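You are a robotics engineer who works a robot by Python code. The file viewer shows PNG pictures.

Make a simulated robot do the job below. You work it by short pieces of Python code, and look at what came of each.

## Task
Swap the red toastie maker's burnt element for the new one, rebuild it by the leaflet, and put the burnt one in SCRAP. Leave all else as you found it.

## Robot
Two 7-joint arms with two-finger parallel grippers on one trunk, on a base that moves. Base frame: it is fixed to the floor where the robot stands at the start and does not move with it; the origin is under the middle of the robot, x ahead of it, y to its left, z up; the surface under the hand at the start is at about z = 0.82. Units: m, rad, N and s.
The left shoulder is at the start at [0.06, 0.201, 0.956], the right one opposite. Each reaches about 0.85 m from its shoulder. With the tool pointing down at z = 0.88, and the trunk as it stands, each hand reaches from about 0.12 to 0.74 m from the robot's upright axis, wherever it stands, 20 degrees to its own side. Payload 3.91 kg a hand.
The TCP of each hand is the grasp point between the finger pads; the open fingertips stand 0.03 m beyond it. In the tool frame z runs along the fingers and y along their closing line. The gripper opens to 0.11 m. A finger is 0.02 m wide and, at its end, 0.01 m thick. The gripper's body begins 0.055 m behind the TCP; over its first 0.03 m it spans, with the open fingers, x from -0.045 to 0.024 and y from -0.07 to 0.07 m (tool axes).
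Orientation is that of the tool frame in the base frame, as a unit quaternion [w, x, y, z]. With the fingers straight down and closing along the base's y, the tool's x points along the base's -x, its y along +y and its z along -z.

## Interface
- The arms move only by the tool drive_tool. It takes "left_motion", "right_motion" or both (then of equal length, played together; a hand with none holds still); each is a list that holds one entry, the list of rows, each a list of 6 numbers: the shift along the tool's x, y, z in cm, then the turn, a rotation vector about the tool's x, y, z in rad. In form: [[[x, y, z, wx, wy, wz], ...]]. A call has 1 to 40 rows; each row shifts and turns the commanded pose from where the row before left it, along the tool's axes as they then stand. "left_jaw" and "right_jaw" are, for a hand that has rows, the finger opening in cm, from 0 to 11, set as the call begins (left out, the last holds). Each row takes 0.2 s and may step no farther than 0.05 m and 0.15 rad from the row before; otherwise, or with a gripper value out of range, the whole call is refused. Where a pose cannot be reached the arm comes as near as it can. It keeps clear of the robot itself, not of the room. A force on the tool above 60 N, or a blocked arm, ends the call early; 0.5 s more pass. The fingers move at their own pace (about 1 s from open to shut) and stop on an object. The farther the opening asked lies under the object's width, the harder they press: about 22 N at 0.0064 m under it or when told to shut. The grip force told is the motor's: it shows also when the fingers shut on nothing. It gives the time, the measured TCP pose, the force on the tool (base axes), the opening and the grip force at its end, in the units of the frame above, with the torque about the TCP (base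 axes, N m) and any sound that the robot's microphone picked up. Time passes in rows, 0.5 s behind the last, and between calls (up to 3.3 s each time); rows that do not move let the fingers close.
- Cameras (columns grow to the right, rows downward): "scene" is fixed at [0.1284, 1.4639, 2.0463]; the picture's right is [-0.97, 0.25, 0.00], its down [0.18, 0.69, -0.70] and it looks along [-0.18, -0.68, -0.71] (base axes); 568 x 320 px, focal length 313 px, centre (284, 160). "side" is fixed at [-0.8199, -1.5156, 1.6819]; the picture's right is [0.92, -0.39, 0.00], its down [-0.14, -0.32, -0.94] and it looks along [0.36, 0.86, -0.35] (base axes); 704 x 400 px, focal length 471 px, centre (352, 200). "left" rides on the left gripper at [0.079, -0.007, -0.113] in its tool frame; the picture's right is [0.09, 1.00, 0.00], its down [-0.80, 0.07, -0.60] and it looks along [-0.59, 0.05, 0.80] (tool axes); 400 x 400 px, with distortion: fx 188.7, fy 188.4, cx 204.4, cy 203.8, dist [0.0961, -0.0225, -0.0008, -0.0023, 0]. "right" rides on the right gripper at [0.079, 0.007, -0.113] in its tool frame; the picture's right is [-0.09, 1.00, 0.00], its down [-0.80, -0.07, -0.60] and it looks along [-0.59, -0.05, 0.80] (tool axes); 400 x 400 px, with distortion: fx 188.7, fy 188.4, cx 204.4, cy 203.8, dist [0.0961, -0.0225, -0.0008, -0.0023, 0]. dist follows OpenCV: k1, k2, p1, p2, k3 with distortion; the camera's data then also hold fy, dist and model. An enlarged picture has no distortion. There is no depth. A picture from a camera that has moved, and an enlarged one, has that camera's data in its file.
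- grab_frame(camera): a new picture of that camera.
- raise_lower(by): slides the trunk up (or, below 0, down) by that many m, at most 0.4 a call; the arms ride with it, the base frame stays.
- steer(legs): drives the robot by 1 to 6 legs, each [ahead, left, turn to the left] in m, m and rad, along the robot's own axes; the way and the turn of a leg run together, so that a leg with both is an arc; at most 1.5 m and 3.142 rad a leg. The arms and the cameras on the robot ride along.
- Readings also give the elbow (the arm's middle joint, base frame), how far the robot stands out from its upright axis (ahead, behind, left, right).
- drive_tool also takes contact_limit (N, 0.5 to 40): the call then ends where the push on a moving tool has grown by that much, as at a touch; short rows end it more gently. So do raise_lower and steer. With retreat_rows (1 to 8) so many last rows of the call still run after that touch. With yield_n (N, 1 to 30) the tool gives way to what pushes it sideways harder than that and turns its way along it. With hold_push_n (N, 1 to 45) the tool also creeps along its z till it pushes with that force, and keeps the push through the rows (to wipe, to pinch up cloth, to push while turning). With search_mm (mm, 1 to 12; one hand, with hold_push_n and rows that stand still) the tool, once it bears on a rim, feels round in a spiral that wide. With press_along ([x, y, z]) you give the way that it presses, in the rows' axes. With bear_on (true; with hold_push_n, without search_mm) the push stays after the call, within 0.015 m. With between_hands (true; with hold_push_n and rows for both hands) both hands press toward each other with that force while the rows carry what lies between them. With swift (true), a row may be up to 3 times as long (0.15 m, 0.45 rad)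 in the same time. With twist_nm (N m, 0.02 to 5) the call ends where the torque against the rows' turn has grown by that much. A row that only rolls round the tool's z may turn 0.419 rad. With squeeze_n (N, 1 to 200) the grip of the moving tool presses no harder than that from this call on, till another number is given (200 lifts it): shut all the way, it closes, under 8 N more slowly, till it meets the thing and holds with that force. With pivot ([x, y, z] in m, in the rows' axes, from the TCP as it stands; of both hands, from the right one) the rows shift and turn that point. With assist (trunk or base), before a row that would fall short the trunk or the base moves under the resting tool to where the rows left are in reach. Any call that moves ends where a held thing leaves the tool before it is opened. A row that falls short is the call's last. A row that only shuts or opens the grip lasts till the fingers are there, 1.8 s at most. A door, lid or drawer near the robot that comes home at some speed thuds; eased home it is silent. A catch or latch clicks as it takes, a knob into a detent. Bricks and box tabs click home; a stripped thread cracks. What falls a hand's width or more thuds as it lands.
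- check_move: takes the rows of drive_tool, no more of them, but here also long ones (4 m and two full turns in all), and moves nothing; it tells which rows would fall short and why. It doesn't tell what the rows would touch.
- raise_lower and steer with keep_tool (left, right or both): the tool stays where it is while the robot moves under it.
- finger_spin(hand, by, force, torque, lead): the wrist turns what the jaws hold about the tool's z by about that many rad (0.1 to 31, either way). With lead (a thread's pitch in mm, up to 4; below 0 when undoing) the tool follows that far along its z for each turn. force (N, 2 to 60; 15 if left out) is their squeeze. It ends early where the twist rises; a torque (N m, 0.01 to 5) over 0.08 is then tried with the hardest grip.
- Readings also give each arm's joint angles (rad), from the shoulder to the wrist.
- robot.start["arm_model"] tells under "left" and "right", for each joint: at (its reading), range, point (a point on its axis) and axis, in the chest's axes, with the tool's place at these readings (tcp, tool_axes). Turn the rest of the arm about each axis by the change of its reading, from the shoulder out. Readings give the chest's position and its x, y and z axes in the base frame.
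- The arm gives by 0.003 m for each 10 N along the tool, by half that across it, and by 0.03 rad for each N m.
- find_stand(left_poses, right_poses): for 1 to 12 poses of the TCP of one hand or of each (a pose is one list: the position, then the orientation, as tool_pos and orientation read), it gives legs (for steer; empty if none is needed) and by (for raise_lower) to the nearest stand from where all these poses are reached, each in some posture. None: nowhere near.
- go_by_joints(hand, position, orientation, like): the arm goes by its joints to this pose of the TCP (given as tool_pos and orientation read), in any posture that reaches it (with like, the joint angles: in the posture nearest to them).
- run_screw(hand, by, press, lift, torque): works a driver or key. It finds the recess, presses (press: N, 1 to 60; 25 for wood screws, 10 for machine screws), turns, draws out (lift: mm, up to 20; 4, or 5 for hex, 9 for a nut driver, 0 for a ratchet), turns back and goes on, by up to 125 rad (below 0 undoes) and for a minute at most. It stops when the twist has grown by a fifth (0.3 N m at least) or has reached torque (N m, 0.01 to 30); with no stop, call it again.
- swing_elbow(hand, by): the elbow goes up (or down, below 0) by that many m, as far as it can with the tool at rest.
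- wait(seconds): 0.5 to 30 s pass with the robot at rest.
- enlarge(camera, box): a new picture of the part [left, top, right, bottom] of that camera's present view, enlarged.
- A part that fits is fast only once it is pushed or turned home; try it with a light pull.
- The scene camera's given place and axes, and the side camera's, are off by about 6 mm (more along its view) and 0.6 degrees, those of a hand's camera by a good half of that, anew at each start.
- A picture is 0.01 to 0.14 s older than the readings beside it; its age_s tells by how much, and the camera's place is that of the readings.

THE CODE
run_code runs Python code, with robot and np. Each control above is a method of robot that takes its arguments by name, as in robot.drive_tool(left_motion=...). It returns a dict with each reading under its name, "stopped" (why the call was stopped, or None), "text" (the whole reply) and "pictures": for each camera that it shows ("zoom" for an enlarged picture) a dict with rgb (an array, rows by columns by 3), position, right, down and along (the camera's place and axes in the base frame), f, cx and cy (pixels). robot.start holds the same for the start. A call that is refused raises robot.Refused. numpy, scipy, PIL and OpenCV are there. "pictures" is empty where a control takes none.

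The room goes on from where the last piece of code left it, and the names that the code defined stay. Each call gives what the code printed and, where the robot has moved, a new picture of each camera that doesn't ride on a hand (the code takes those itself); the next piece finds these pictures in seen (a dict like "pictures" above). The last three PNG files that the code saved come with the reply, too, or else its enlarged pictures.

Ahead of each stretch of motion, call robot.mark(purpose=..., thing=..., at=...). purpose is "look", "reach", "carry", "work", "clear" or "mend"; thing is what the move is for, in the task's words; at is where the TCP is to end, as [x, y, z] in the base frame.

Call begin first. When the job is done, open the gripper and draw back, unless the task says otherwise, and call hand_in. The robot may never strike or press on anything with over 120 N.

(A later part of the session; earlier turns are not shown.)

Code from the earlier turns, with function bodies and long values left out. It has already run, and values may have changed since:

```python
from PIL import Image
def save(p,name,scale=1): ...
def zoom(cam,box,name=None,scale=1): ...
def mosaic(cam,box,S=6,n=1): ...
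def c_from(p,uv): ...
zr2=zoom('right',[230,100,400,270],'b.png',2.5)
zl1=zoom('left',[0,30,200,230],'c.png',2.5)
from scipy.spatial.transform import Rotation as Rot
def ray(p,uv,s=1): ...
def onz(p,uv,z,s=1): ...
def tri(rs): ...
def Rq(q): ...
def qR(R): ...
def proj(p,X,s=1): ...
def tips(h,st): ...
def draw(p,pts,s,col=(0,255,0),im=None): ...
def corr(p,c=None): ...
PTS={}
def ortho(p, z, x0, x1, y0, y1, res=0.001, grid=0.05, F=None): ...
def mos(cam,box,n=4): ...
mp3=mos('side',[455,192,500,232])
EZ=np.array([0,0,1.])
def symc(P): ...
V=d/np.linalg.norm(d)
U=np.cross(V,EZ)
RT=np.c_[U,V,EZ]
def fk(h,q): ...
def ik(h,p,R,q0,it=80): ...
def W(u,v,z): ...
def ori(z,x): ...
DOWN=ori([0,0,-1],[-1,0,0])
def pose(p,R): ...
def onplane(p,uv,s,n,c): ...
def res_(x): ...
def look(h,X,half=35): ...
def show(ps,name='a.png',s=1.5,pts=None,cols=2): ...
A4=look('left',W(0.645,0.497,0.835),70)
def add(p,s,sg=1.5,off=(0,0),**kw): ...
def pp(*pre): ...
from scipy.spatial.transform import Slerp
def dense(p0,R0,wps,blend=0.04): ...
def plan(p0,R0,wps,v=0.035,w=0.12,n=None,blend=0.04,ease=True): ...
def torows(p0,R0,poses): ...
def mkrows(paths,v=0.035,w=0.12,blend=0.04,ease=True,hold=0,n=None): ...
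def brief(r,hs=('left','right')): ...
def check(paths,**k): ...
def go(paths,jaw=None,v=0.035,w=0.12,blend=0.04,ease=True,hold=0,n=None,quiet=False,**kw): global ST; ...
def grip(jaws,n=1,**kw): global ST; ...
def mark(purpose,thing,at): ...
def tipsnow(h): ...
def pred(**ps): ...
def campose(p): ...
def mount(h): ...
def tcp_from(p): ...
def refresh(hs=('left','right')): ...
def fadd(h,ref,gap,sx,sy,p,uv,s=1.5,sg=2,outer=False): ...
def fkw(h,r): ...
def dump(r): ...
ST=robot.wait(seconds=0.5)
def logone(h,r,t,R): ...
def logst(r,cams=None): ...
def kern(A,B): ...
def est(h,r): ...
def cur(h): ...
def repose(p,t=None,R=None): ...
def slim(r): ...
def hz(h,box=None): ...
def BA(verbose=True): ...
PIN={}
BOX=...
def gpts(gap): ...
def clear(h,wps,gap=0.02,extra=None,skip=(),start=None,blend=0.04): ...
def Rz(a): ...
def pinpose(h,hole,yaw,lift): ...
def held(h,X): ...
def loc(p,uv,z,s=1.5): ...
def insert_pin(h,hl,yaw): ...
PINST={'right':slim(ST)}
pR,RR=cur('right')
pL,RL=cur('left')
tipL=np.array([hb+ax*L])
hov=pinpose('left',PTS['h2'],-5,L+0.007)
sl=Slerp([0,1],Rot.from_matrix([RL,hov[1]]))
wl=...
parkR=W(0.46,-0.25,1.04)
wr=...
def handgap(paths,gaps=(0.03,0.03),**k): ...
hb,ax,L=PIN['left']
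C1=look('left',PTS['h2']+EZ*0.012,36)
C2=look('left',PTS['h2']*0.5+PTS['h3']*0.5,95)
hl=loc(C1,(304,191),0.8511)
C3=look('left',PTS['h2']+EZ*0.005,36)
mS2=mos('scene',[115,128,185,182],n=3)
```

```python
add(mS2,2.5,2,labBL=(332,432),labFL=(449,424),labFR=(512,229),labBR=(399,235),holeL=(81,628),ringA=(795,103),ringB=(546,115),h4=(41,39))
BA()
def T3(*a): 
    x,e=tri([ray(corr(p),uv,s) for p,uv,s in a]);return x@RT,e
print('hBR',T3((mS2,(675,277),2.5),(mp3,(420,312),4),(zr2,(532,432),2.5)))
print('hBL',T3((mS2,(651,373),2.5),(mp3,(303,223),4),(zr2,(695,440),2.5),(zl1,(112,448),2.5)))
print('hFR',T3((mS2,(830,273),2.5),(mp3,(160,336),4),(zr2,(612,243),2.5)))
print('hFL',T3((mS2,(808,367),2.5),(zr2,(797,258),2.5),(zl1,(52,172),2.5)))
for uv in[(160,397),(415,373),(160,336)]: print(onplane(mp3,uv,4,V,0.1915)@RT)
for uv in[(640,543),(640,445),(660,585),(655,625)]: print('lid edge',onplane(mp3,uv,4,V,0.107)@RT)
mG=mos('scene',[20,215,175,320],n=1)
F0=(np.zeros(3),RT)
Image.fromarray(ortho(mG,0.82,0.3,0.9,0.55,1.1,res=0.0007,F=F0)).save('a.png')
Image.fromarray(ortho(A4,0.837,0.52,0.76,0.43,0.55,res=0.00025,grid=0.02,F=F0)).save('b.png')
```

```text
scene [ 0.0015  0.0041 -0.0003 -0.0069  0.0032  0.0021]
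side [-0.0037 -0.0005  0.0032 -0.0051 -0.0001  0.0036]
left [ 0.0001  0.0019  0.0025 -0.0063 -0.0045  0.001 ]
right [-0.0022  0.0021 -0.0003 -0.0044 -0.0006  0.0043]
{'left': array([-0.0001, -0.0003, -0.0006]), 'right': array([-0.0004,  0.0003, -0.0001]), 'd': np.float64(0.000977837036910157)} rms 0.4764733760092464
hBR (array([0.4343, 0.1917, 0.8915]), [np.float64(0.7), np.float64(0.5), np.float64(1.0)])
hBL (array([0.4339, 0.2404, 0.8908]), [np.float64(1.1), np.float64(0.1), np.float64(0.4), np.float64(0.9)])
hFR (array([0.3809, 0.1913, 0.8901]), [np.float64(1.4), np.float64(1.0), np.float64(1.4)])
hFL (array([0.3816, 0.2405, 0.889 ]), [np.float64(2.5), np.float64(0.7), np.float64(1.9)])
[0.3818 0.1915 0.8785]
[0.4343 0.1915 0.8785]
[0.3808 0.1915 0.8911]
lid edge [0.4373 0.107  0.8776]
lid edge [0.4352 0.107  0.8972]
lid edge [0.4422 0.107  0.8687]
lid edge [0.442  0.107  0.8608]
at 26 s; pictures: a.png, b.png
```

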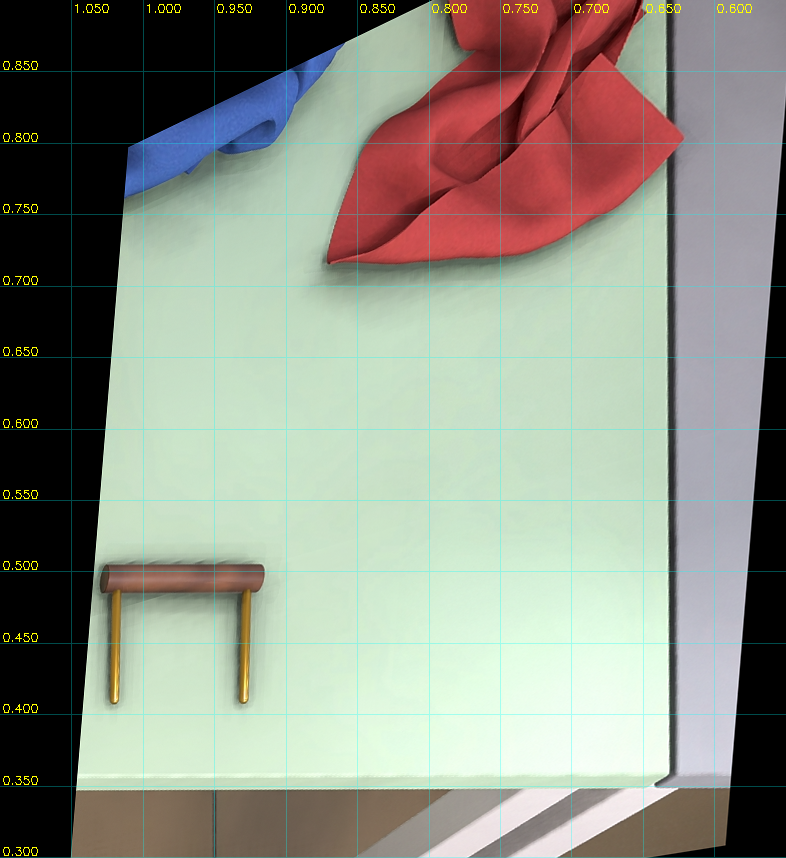

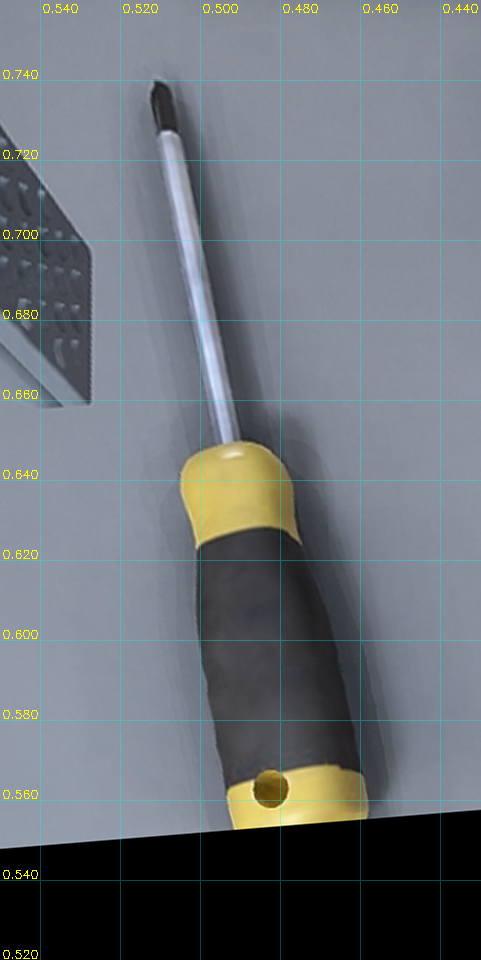

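```python
lidG=W(0.4225,0.2165,0.906)
pL,RL=cur('left')
wl=[(pL-0.05*RL[:,2],RL,0.02),(W(0.56,0.08,1.0),Slerp([0,1],Rot.from_matrix([RL,DOWN]))(0.6).as_matrix(),0.08),(lidG+EZ*0.075,DOWN,0.03),(lidG+EZ*0.04,DOWN)]
clear('left',wl,0.064);check({'left':wl+[(lidG,DOWN)]})
```

```text
left clear mm {('fing', 'lid'): 20, ('fing', 'block'): 4}
{'left': 17}
every row is in reach
at 26 s; pictures: scene, side
```

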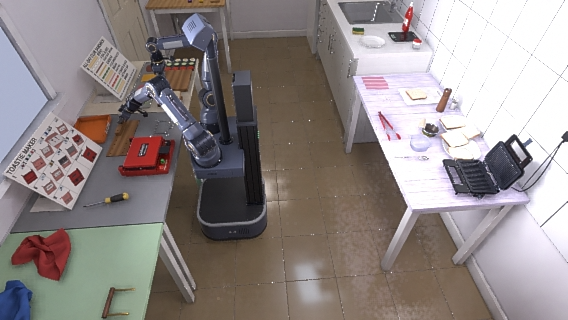

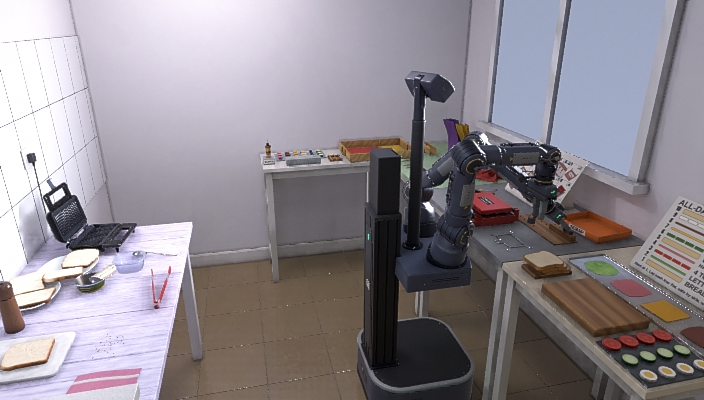

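```python
mark('clear','second hinge pin',wl[0][0])
grip({'left':2.3})
go({'left':[(pL-0.035*RL[:,2],RL)]},quiet=True)
mark('reach','lid handle',lidG)
go({'left':wl[1:]},jaw=6.4)
C1=look('left',W(0.42,0.2165,0.89),70);C2=hz('left')
hp=np.array([W(u,v,z) for u in(0.38,0.435) for v in(0.1915,0.2415) for z in(0.8925,)])
show([C1,C2],pts=np.vstack([hp,[PTS[k] for k in('green','red','knob','labFL','labFR')]]))
```

```text
> left_mean force: [0.29, -0.25, 0.6]
  > right_mean force: [0.49, 0.07, 0.13]
  > left joints allow a turn about the tool's z of: [4.538, -2.967]
left t 27.2 uvz [ 0.7113 -0.0768  0.8815] F [-0.1 -0.3  0. ] M [ 0.01 -0.01  0.04] gap 0.0235 0.1 q [-0.89  1.01 -0.29  1.4  -1.01  0.52  1.4 ]
  > left joints allow a turn about the tool's z of: [3.491, -2.269]
left t 32.0 uvz [0.4226 0.2173 0.9448] F [ 0.5  0.4 -1.1] M [0.02 0.01 0.01] gap 0.0634 0.1 q [-0.5  -0.03 -0.09  2.17 -0.35  1.17  0.58]
   err mm [ 0.4  0.6 -2. ] mrad [ 1.4  1.6 -2. ]
at 32 s; pictures: scene, side, a.png
```

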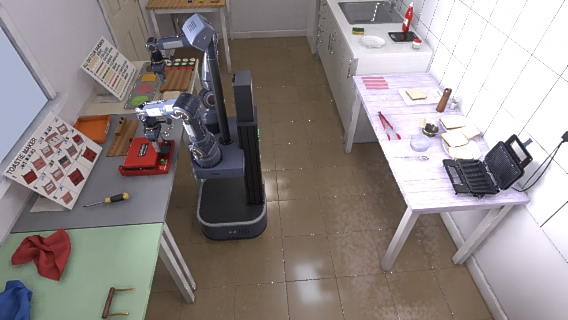

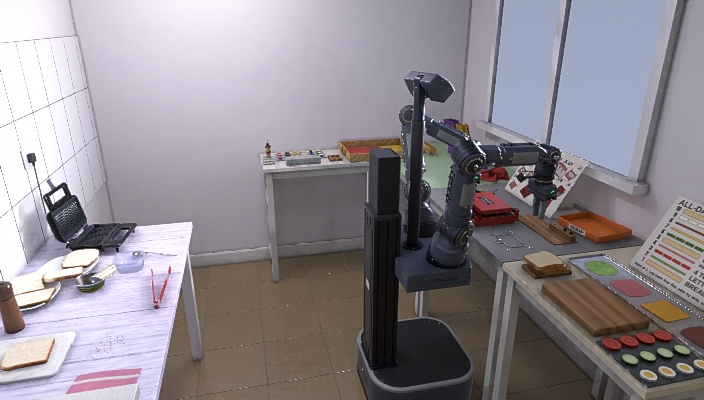

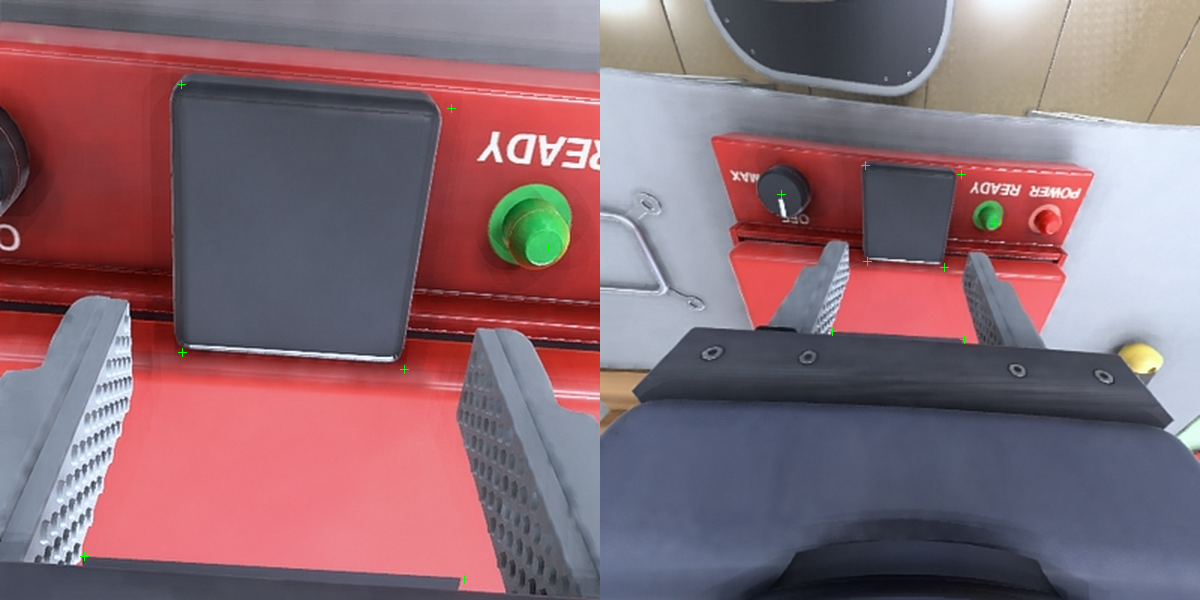

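```python
lidG=W(0.4215,0.2155,0.906)
go({'left':[(lidG,DOWN)]},v=0.015)
grip({'left':0})
LIDST=slim(ST);Lid0=hz('left',[100,100,310,310])
mark('carry','lid',W(0.42,0.765,0.86))
p0,R0=cur('left')
go({'left':[(p0+EZ*0.04,None)]},v=0.006,contact_limit=14)
Lid1=hz('left',[100,100,310,310]);show([Lid0,Lid1],pts=False)
m=mos('side',[455,182,530,232],n=2);save(m,'b.png',2.5)
```

```text
> left joints allow a turn about the tool's z of: [3.491, -2.269]
left t 33.4 uvz [0.4212 0.2156 0.9068] F [-0.   0.2  0.4] M [-0.03  0.01  0.01] gap 0.0634 0.1 q [-0.48  0.04 -0.11  2.25 -0.38  1.02  0.6 ]
   err mm [ 0.5 -0.5  0.7] mrad [ 2.   2.2 -2.5]
  > left_mean force: [0.61, 0.38, 0.47]
  > right_mean force: [-0.26, 0.19, 0.04]
  > left joints allow a turn about the tool's z of: [3.491, -2.269]
left t 34.6 uvz [0.4221 0.2147 0.9071] F [0.4 0.4 1.7] M [0.   0.   0.03] gap 0.0521 22.3 q [-0.48  0.03 -0.1   2.25 -0.38  1.03  0.61]
  > left joints allow a turn about the tool's z of: [3.491, -2.269]
left t 37.0 uvz [0.4244 0.2146 0.9444] F [ 8.1 -0.4 -7.5] M [0.07 0.1  0.06] gap 0.0517 21.8 q [-0.5  -0.03 -0.08  2.17 -0.35  1.17  0.6 ]
   err mm [ 4.   0.6 -3.1] mrad
at 37 s; pictures: scene, side, a.png, b.png
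```

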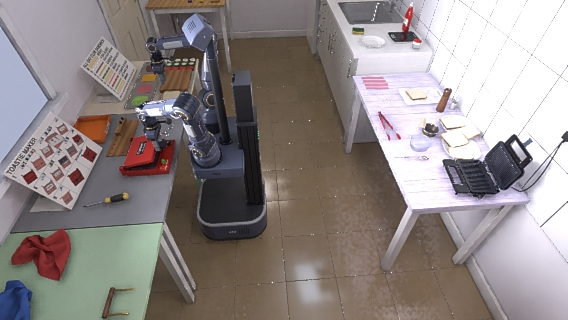

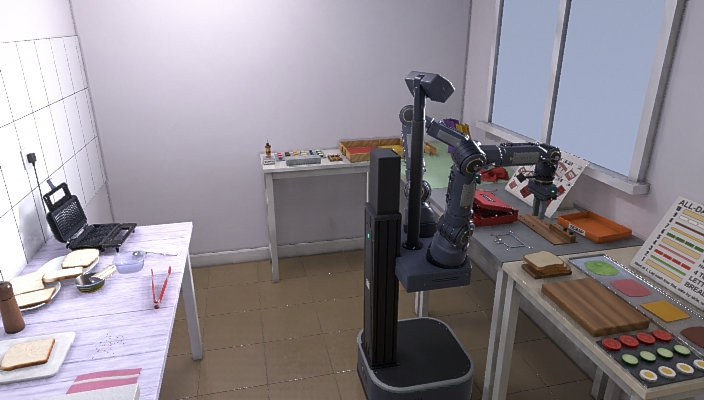

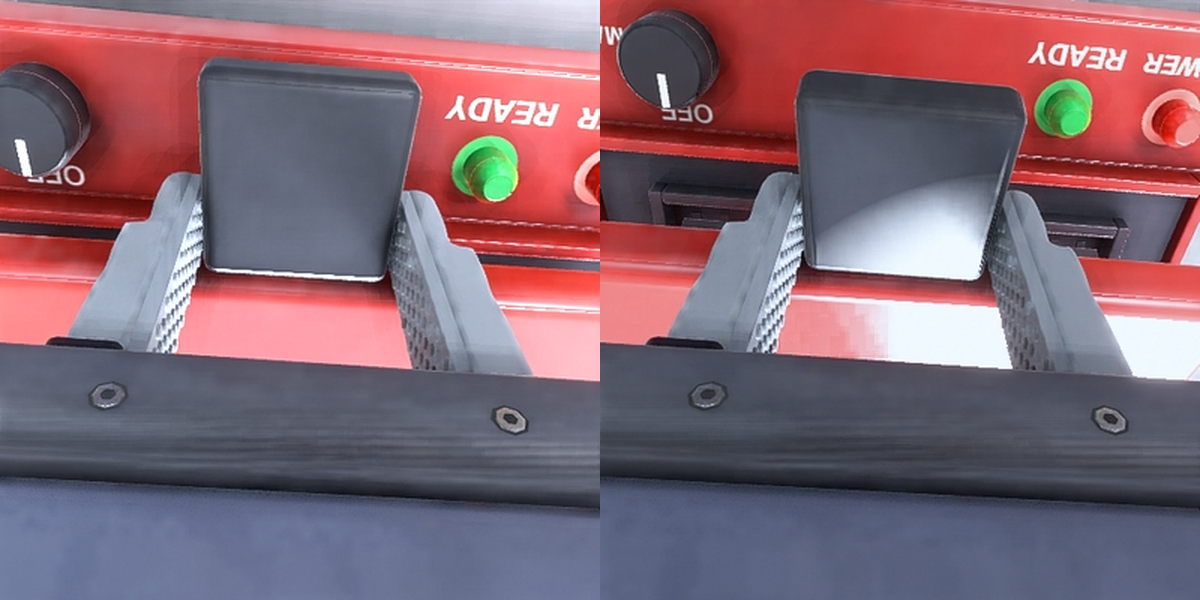

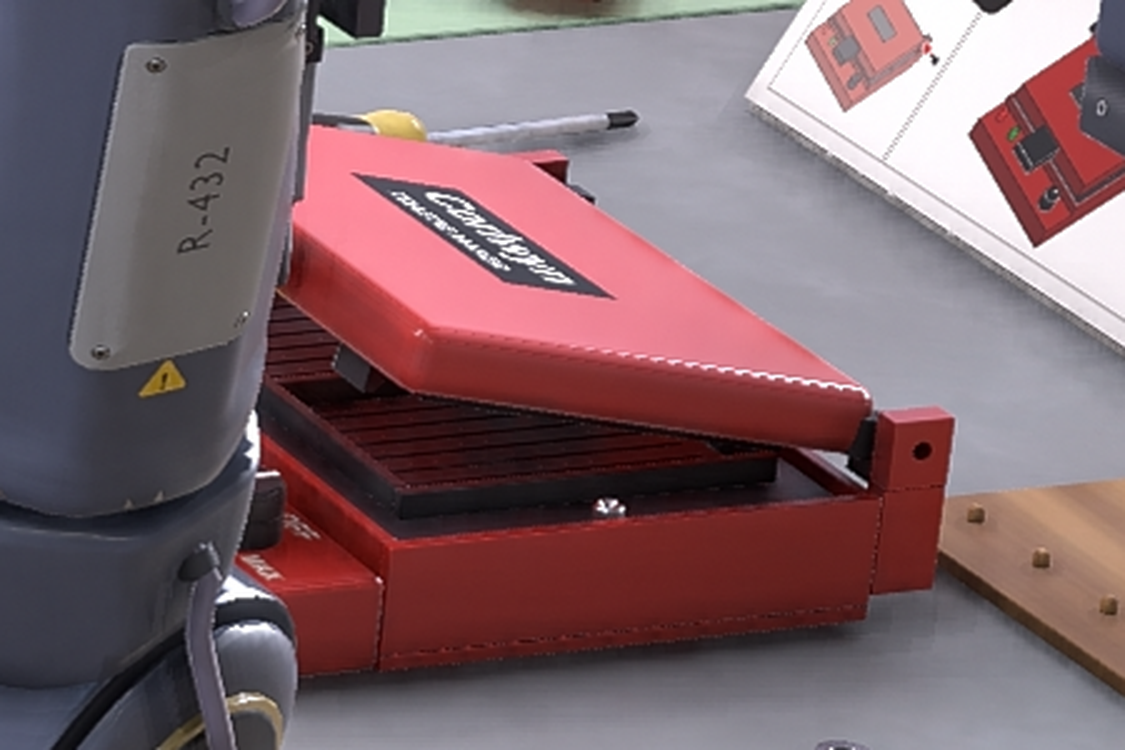

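```python
m1=mos('scene',[115,128,185,182],n=3)
Image.fromarray(draw(corr(m1),np.array([PTS[k] for k in('holeL','postOFL','postOBL','postIBR','postBotL','wallBBL','knob','red','green')]),2.5)).save('a.png')
m2=mos('side',[470,195,525,230],n=4)
Image.fromarray(draw(corr(m2),np.array([PTS[k] for k in('holeR','postOFR','postOBR','postBotR','wallBBR','screwR')]),4)).save('b.png')
print(ST['text'])
```

```text
t: 37.0
left_tool_pos: [0.4552, 0.1376, 0.9444]
left_orientation: [0.001, 0.086, 0.996, -0.001]
left_ft_force: [7.9, -1.8, -7.5]
left_moment: [0.09, 0.09, 0.06]
left_finger_gap: 0.0517
left_finger_force: 21.8
left_joint angles: [-0.501, -0.028, -0.079, 2.169, -0.351, 1.166, 0.595]
left_elbow: [0.2444, 0.3391, 1.2691]
right_tool_pos: [0.4116, -0.3277, 1.0404]
right_orientation: [0.0, 0.087, 0.996, 0.0]
right_ft_force: [-0.5, -0.4, 0.1]
right_moment: [-0.05, -0.01, 0.03]
right_finger_gap: 0.0243
right_finger_force: 0.1
right_joint angles: [-0.445, -0.133, -0.382, 1.782, -0.4, 1.511, 0.094]
right_elbow: [0.0977, -0.3026, 1.2632]
left joints allow a turn about the tool's z of: [3.491, -2.269]
trunk travel left (down, up): [-0.4, 0.19]
robot x, y, heading: [0.1389, 0.0306, -0.176]
stands out: [0.377, 0.287, 0.393, 0.399]
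chest position: [0.1394, 0.0303, 0.9549]
chest axes: [[0.9844, -0.1762, -0.0019], [0.1762, 0.9844, 0.0], [0.0019, -0.0004, 1.0]]
at 37 s; pictures: a.png, b.png
```

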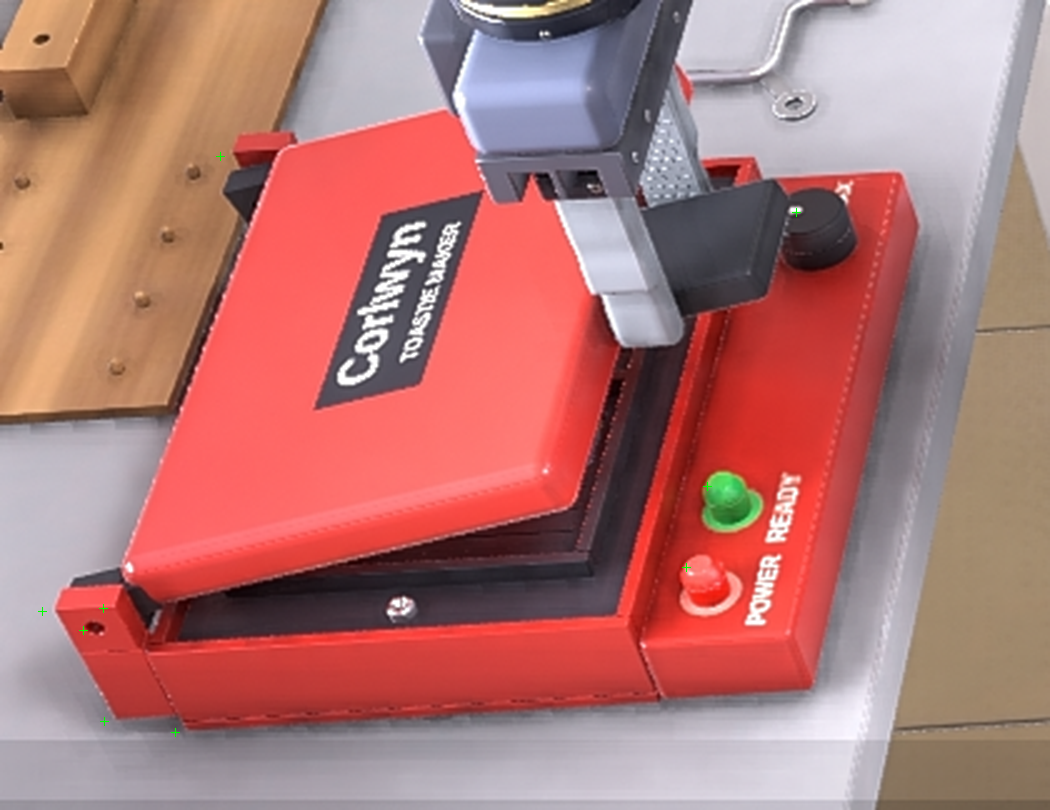

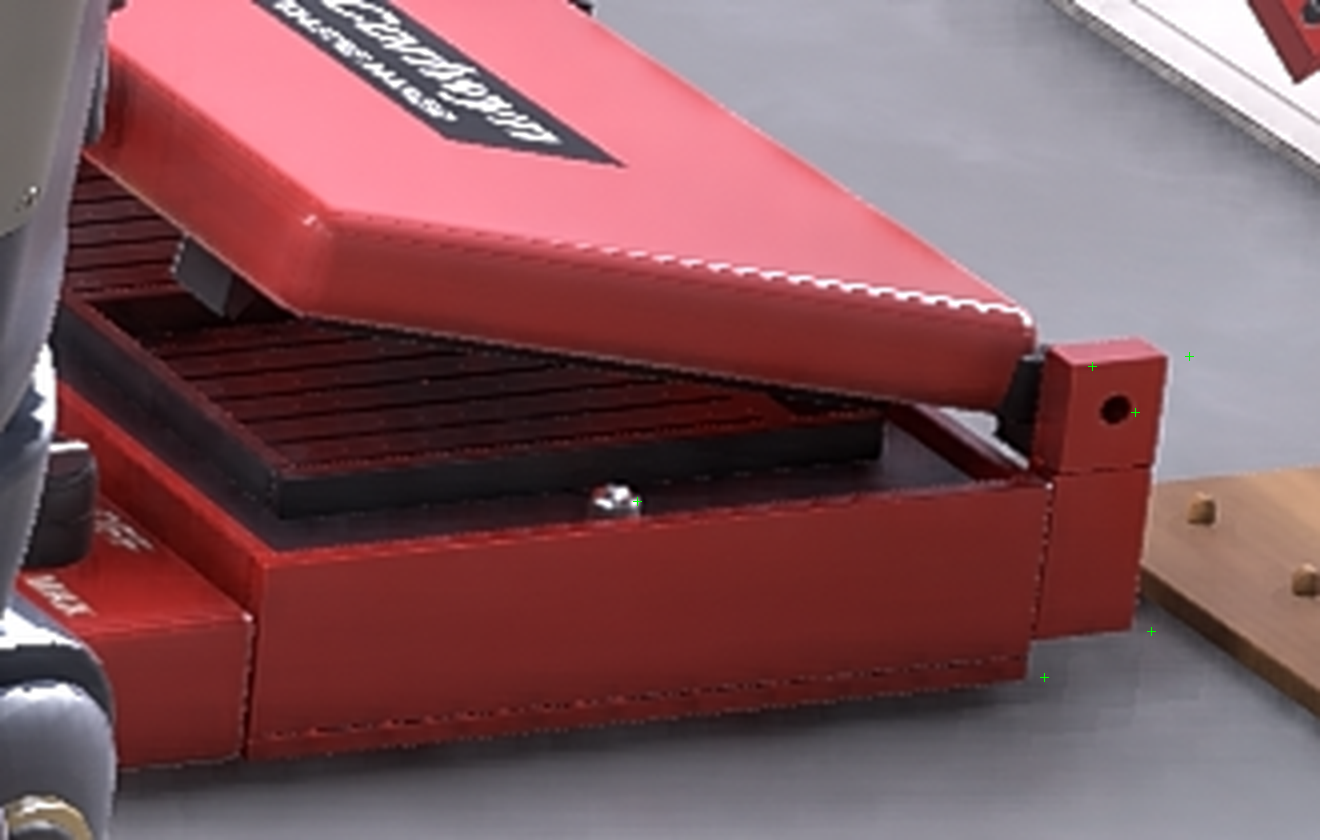

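```python
mark('mend','lid',lidG-0.004*U)
p0,R0=cur('left')
go({'left':[(p0-EZ*0.02,None)]},v=0.008,hold=3)
F=np.array(ST['left_mean force'])@RT;M=np.array(ST['left_moment'])@RT;print(F,M)
```

```text
> left_mean force: [-0.42, 0.35, -0.99]
  > right_mean force: [-0.04, 0.51, 0.1]
  > left joints allow a turn about the tool's z of: [3.491, -2.269]
left t 38.7 uvz [0.4213 0.2148 0.9255] F [-0.9  0.6 -0.1] M [ 0.06 -0.25  0.  ] gap 0.0517 22.1 q [-0.49 -0.01 -0.09  2.22 -0.37  1.09  0.6 ]
   err mm [-3.1  0.5  1.6] mrad 
[-0.4744  0.2717 -0.99  ] [ 0.055  -0.2543  0.    ]
at 39 s; pictures: scene, side
```

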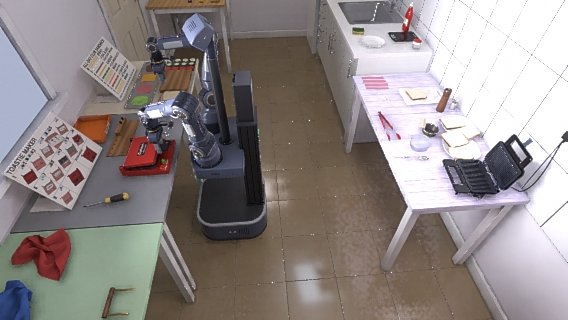

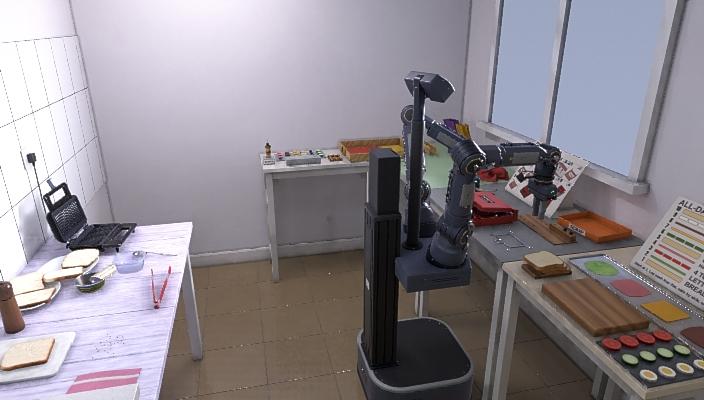

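```python
p0,R0=cur('left')
go({'left':[(p0-0.003*U-EZ*0.010,None),(p0-0.0042*U-EZ*0.019,None)]},v=0.005,contact_limit=8)
m1=mos('scene',[115,128,185,182],n=3);save(m1,'a.png',2.5)
m2=mos('side',[470,195,525,230],n=4);save(m2,'b.png',4)
```

```text
> left joints allow a turn about the tool's z of: [3.491, -2.269]
left t 40.2 uvz [0.4172 0.2159 0.9085] F [-1.9  1.6 -0.3] M [ 0.06 -0.24  0.04] gap 0.0518 22.3 q [-0.48  0.02 -0.09  2.26 -0.38  1.02  0.62]
   err mm [-0.5 -0.3  1.1] mrad
at 40 s; pictures: scene, side, a.png, b.png
```

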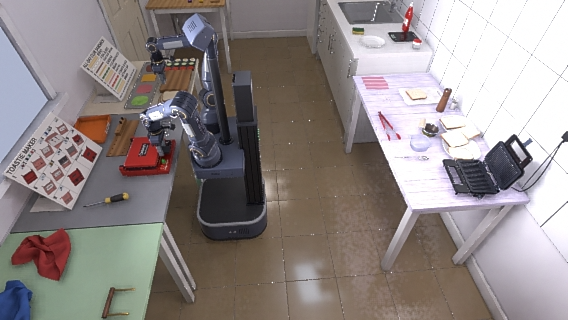

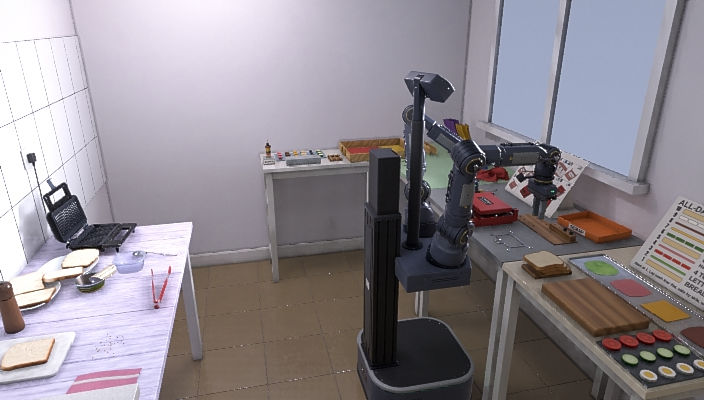

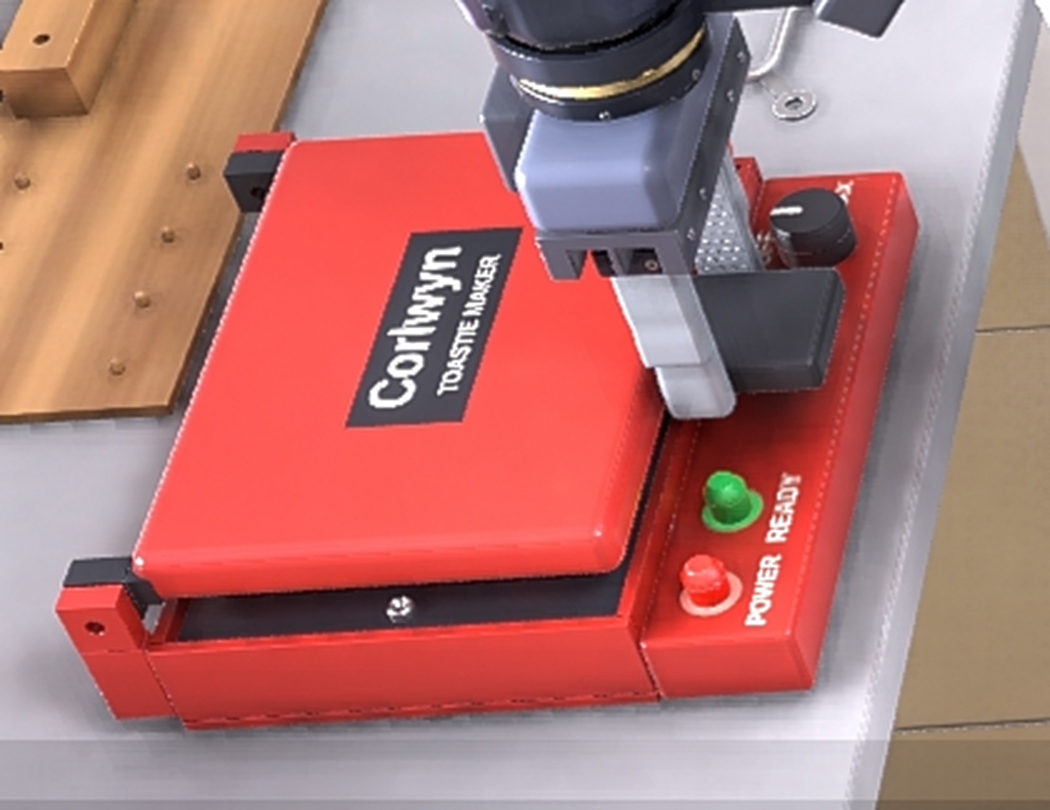

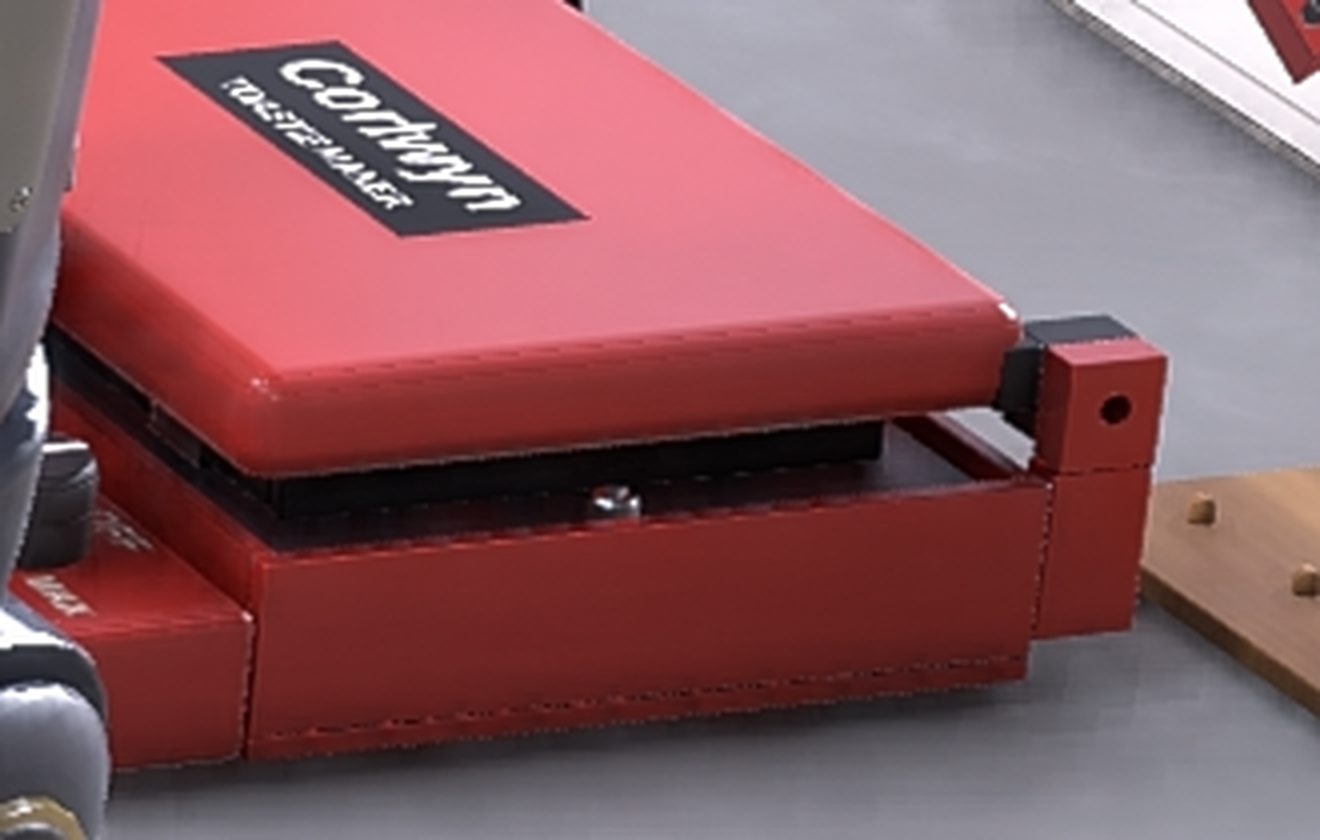

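```python
RSL=ori([0,0,-1],[0,1,0]);RSR=ori([0,0,-1],[0,-1,0])
sL=W(0.505,0.3265+0.0145,0.9025);sR=W(0.505,0.1065-0.0145,0.9025)
pL,RL=cur('left')
wl=[(pL+EZ*0.055,RL,0.03),(sL+EZ*0.05+V*0.004,RSL,0.03),(sL,RSL)]
wr=[(sR+EZ*0.06-V*0.01,RSR,0.04),(sR,RSR)]
BOX['lid']=([0.431,0.1065,0.82],[0.591,0.3265,0.896]);BOX['tub']=([0.376,0.096,0.82],[0.592,0.337,0.866])
clear('left',wl,0.09);clear('right',wr,0.09);handgap({'left':wl,'right':wr},(0.09,0.09));check({'left':wl,'right':wr})
dl=W(-0.058,0.272,0)
full={'left':wl+[(sL+EZ*0.05,RSL),(sL+EZ*0.05+dl,RSL),(sL-EZ*0.041+dl,RSL)],'right':wr+[(sR+EZ*0.05,RSR),(sR+EZ*0.05+dl,RSR),(sR-EZ*0.041+dl,RSR)]}
check(full,v=0.045,w=0.14)
```

```text
left clear mm {('fing', 'tub'): 6, ('fing', 'lid'): 2}
right clear mm {('fing', 'tub'): 6, ('fing', 'lid'): 4}
hand gap mm [329, 307, 282, 257, 237, 220, 205, 193, 183, 175, 169, 165, 163, 150, 139, 132, 127, 125]
{'left': 18, 'right': 18}
every row is in reach
{'left': 24, 'right': 24}
every row is in reach
at 40 s; pictures: scene, side
```

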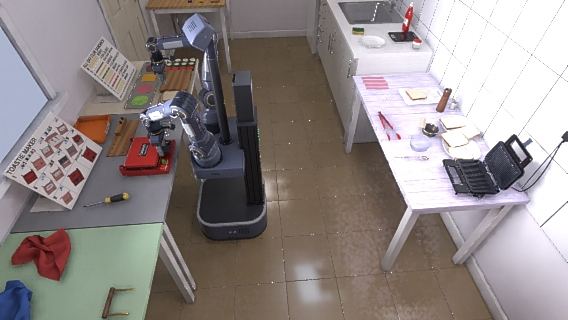

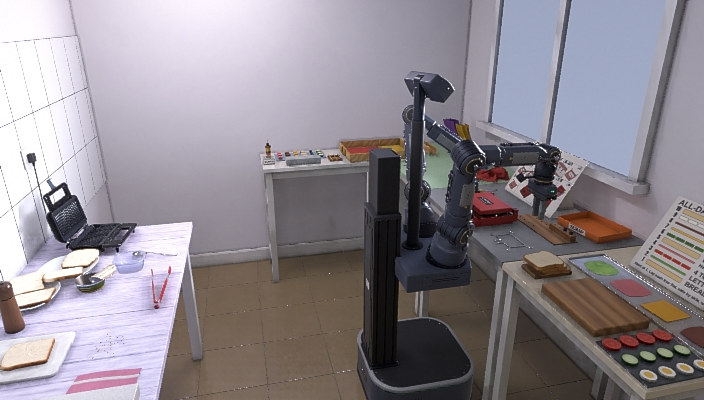

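```python
mark('reach','lid',sL)
grip({'left':7.0})
pL,RL=cur('left')
wl=[(pL+EZ*0.065-U*0.003,RL,0.025),(sL+EZ*0.055+V*0.012,RSL,0.025),(sL+V*0.004+EZ*0.002,RSL)]
wr=[(sR+EZ*0.06-V*0.012,RSR,0.04),(sR-V*0.004+EZ*0.002,RSR)]
clear('left',wl,0.09)
go({'left':wl,'right':wr},jaw=9.0)
C1=hz('left',[40,40,360,360]);C2=hz('right',[40,40,360,360])
lp=np.array([W(u,v,z) for u in(0.431,0.591) for v in(0.1065,0.3265) for z in(0.8775,0.8955)])
show([C1,C2],pts=lp)
```

```text
> left_mean force: [-1.35, 0.41, 0.58]
  > right_mean force: [-0.02, -0.27, 0.01]
  > left joints allow a turn about the tool's z of: [3.491, -2.269]
left t 41.2 uvz [0.417  0.2141 0.907 ] F [0.4 0.2 0.6] M [ 0.03  0.01 -0.01] gap 0.0698 0.0 q [-0.48  0.02 -0.09  2.26 -0.38  1.03  0.61]
left clear mm {('fing', 'tub'): 8, ('fing', 'lid'): 1}
  > left joints allow a turn about the tool's z of: [1.396, -5.585]
  > right joints allow a turn about the tool's z of: [4.712, -2.967]
left t 46.2 uvz [0.5007 0.3463 0.9041] F [0.2 0.6 0.3] M [0.06 0.01 0.02] gap 0.0898 0.1 q [-0.23  0.13 -0.36  1.98 -0.35  1.02 -1.52]
right t 46.2 uvz [0.5034 0.0867 0.9051] F [0.9 0.1 0.2] M [-0.05  0.01 -0.01] gap 0.0904 0.0 q [-0.71  0.59  0.    1.74 -0.3   1.06 -0.68]
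   err mm [-3.1  1.   0. ] mrad [-6.4 -0.8  3.8]
   err mm [-2.2 -0.7  1.2] mrad [3.3 5.2 2.5]
at 46 s; pictures: scene, side, a.png
```

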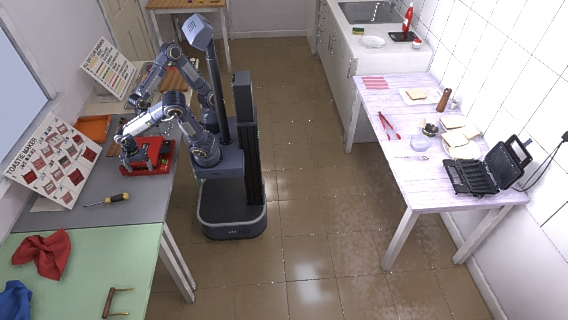

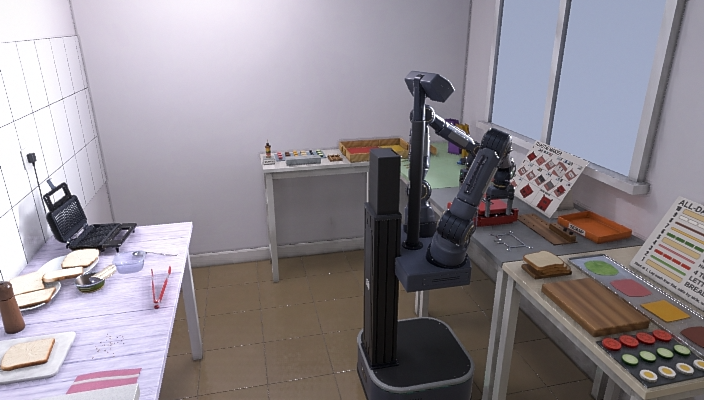

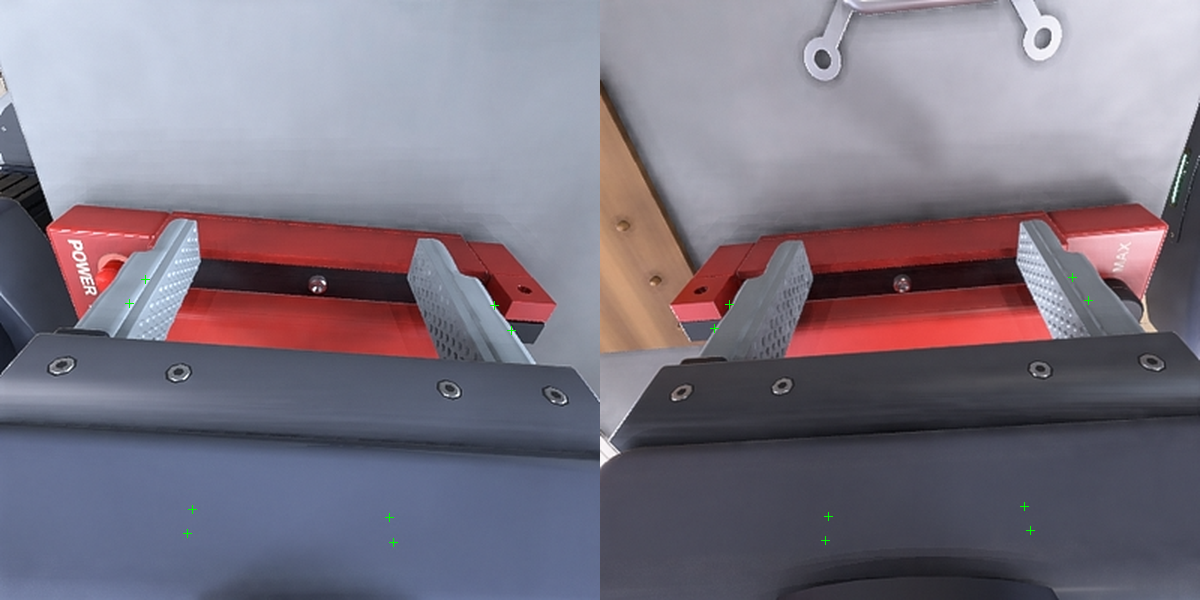

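```python
def sidez(h,pt,half=40): return look(h,pt,half)
sL=W(0.505,0.3265+0.0105,0.9025);sR=W(0.505,0.1065-0.0105,0.9025)
go({'left':[(sL,RSL)],'right':[(sR,RSR)]},v=0.005,contact_limit=4)
PIV=[-0.12,0,0.016]
ST=robot.drive_tool(left_motion=[[[0.]*6]*5],right_motion=[[[0.]*6]*5],hold_push_n=16,between_hands=True,pivot=PIV);brief(ST)
K1=look('left',PTS['postIBL']-0.004*U,38);K2=look('right',PTS['postIBR']-0.004*U,38);show([K1,K2],pts=False)
SQST=slim(ST);print([cur(h)[0]@RT for h in('left','right')])
```

```text
> left joints allow a turn about the tool's z of: [1.571, -5.585]
  > right joints allow a turn about the tool's z of: [4.712, -2.967]
left t 47.4 uvz [0.5053 0.3378 0.9013] F [-0.1 -0.7  0.5] M [0.   0.   0.06] gap 0.0898 0.1 q [-0.24  0.15 -0.35  1.98 -0.35  1.01 -1.49]
right t 47.4 uvz [0.5063 0.0963 0.9016] F [-0.1 -0.7  0. ] M [-0.03 -0.02  0.04] gap 0.0904 0.1 q [-0.73  0.62  0.    1.72 -0.3   1.06 -0.66]
   err mm [ 1.   0.2 -0.8] mrad [ 2.5  0.7 -4.9]
   err mm [ 0.4  1.1 -0.1] mrad [ 0.7 -2.9  2. ]
  > left_mean force: [2.12, 13.4, -0.15]
  > right_mean force: [-5.52, -14.9, 3.71]
  > left joints allow a turn about the tool's z of: [1.571, -5.585]
  > right joints allow a turn about the tool's z of: [4.712, -2.967]
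left t 48.7 uvz [0.5055 0.3336 0.9019] F [-1.2 14.9  1. ] M [ 0.1  -0.04  0.12] gap 0.0896 0.1 q [-0.25  0.16 -0.35  1.98 -0.36  1.   -1.46]
right t 48.7 uvz [0.5065 0.0969 0.9012] F [ -3.  -15.6   4.3] M [-0.09  0.07  0.1 ] gap 0.0907 0.9 q [-0.73  0.63  0.    1.71 -0.3   1.07 -0.66]
[array([0.5058, 0.3344, 0.9016]), array([0.5058, 0.0972, 0.9022])]
at 49 s; pictures: scene, side, a.png
```

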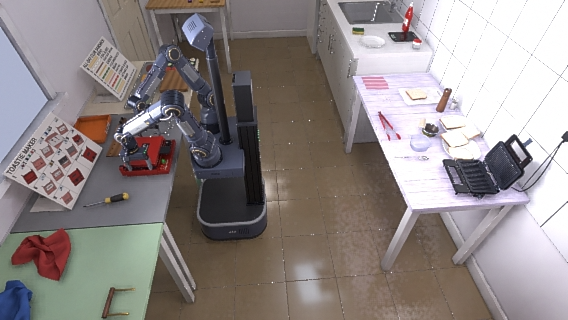

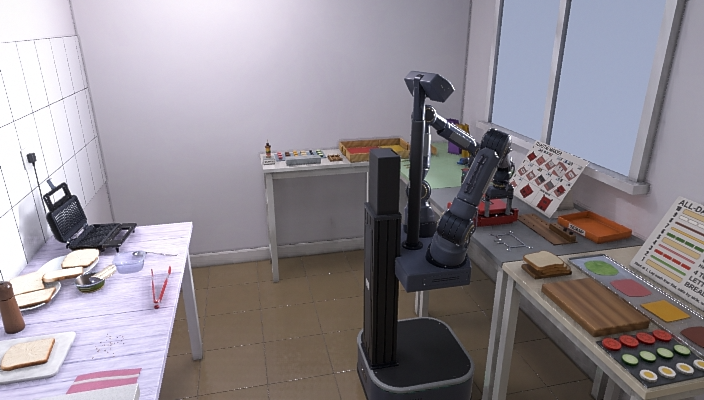

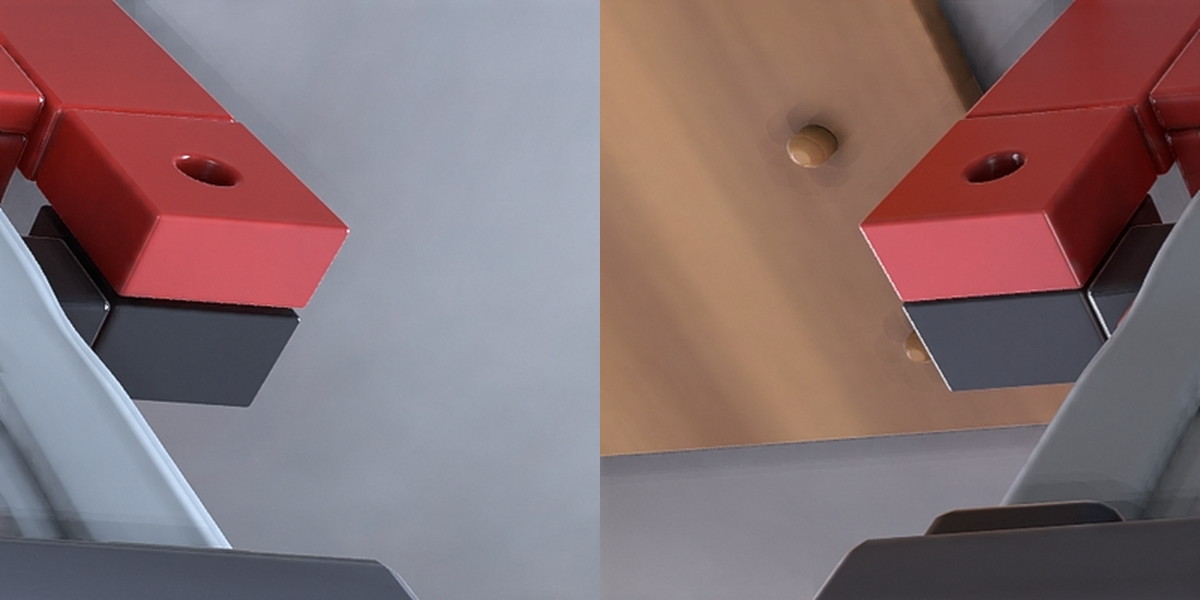

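```python
def both(ds,f=16,v=0.02,**kw):
    P={h:cur(h)[0] for h in('left','right')}
    return go({h:[(P[h]+d[0],None)+tuple(d[1:]) for d in ds] for h in P},v=v,hold_push_n=f,between_hands=True,pivot=PIV,**kw)
mark('carry','lid',sL+W(-0.056,0.272,-0.04))
both([(EZ*0.045,)],v=0.008,hold=2)
m1=mos('scene',[110,120,190,182],n=2);save(m1,'a.png',2.2)
K3=look('left',PTS['postIBL']-0.004*U+EZ*0.03,55);K4=look('right',PTS['postIBR']-0.004*U+EZ*0.03,55);show([K3,K4],'b.png',pts=False)
```

```text
> left_mean force: [4.73, 16.15, -3.12]
  > right_mean force: [-3.93, -15.95, -3.52]
  > left joints allow a turn about the tool's z of: [1.571, -4.538]
  > right joints allow a turn about the tool's z of: [4.712, -2.967]
left t 50.9 uvz [0.5045 0.3341 0.9456] F [ 1.4 16.5 -3.9] M [0.11 0.02 0.13] gap 0.0896 0.1 q [-0.29  0.09 -0.32  1.91 -0.37  1.16 -1.45]
right t 50.9 uvz [0.5066 0.0968 0.9442] F [ -0.9 -16.   -4.3] M [-0.11 -0.07  0.18] gap 0.0907 1.0 q [-0.74  0.57  0.02  1.64 -0.29  1.2  -0.67]
   err mm [-0.1  0.4 -1.3] mrad 
   err mm [ 0.2  0.4 -2.5] mrad
at 51 s; pictures: scene, side, a.png, b.png
```

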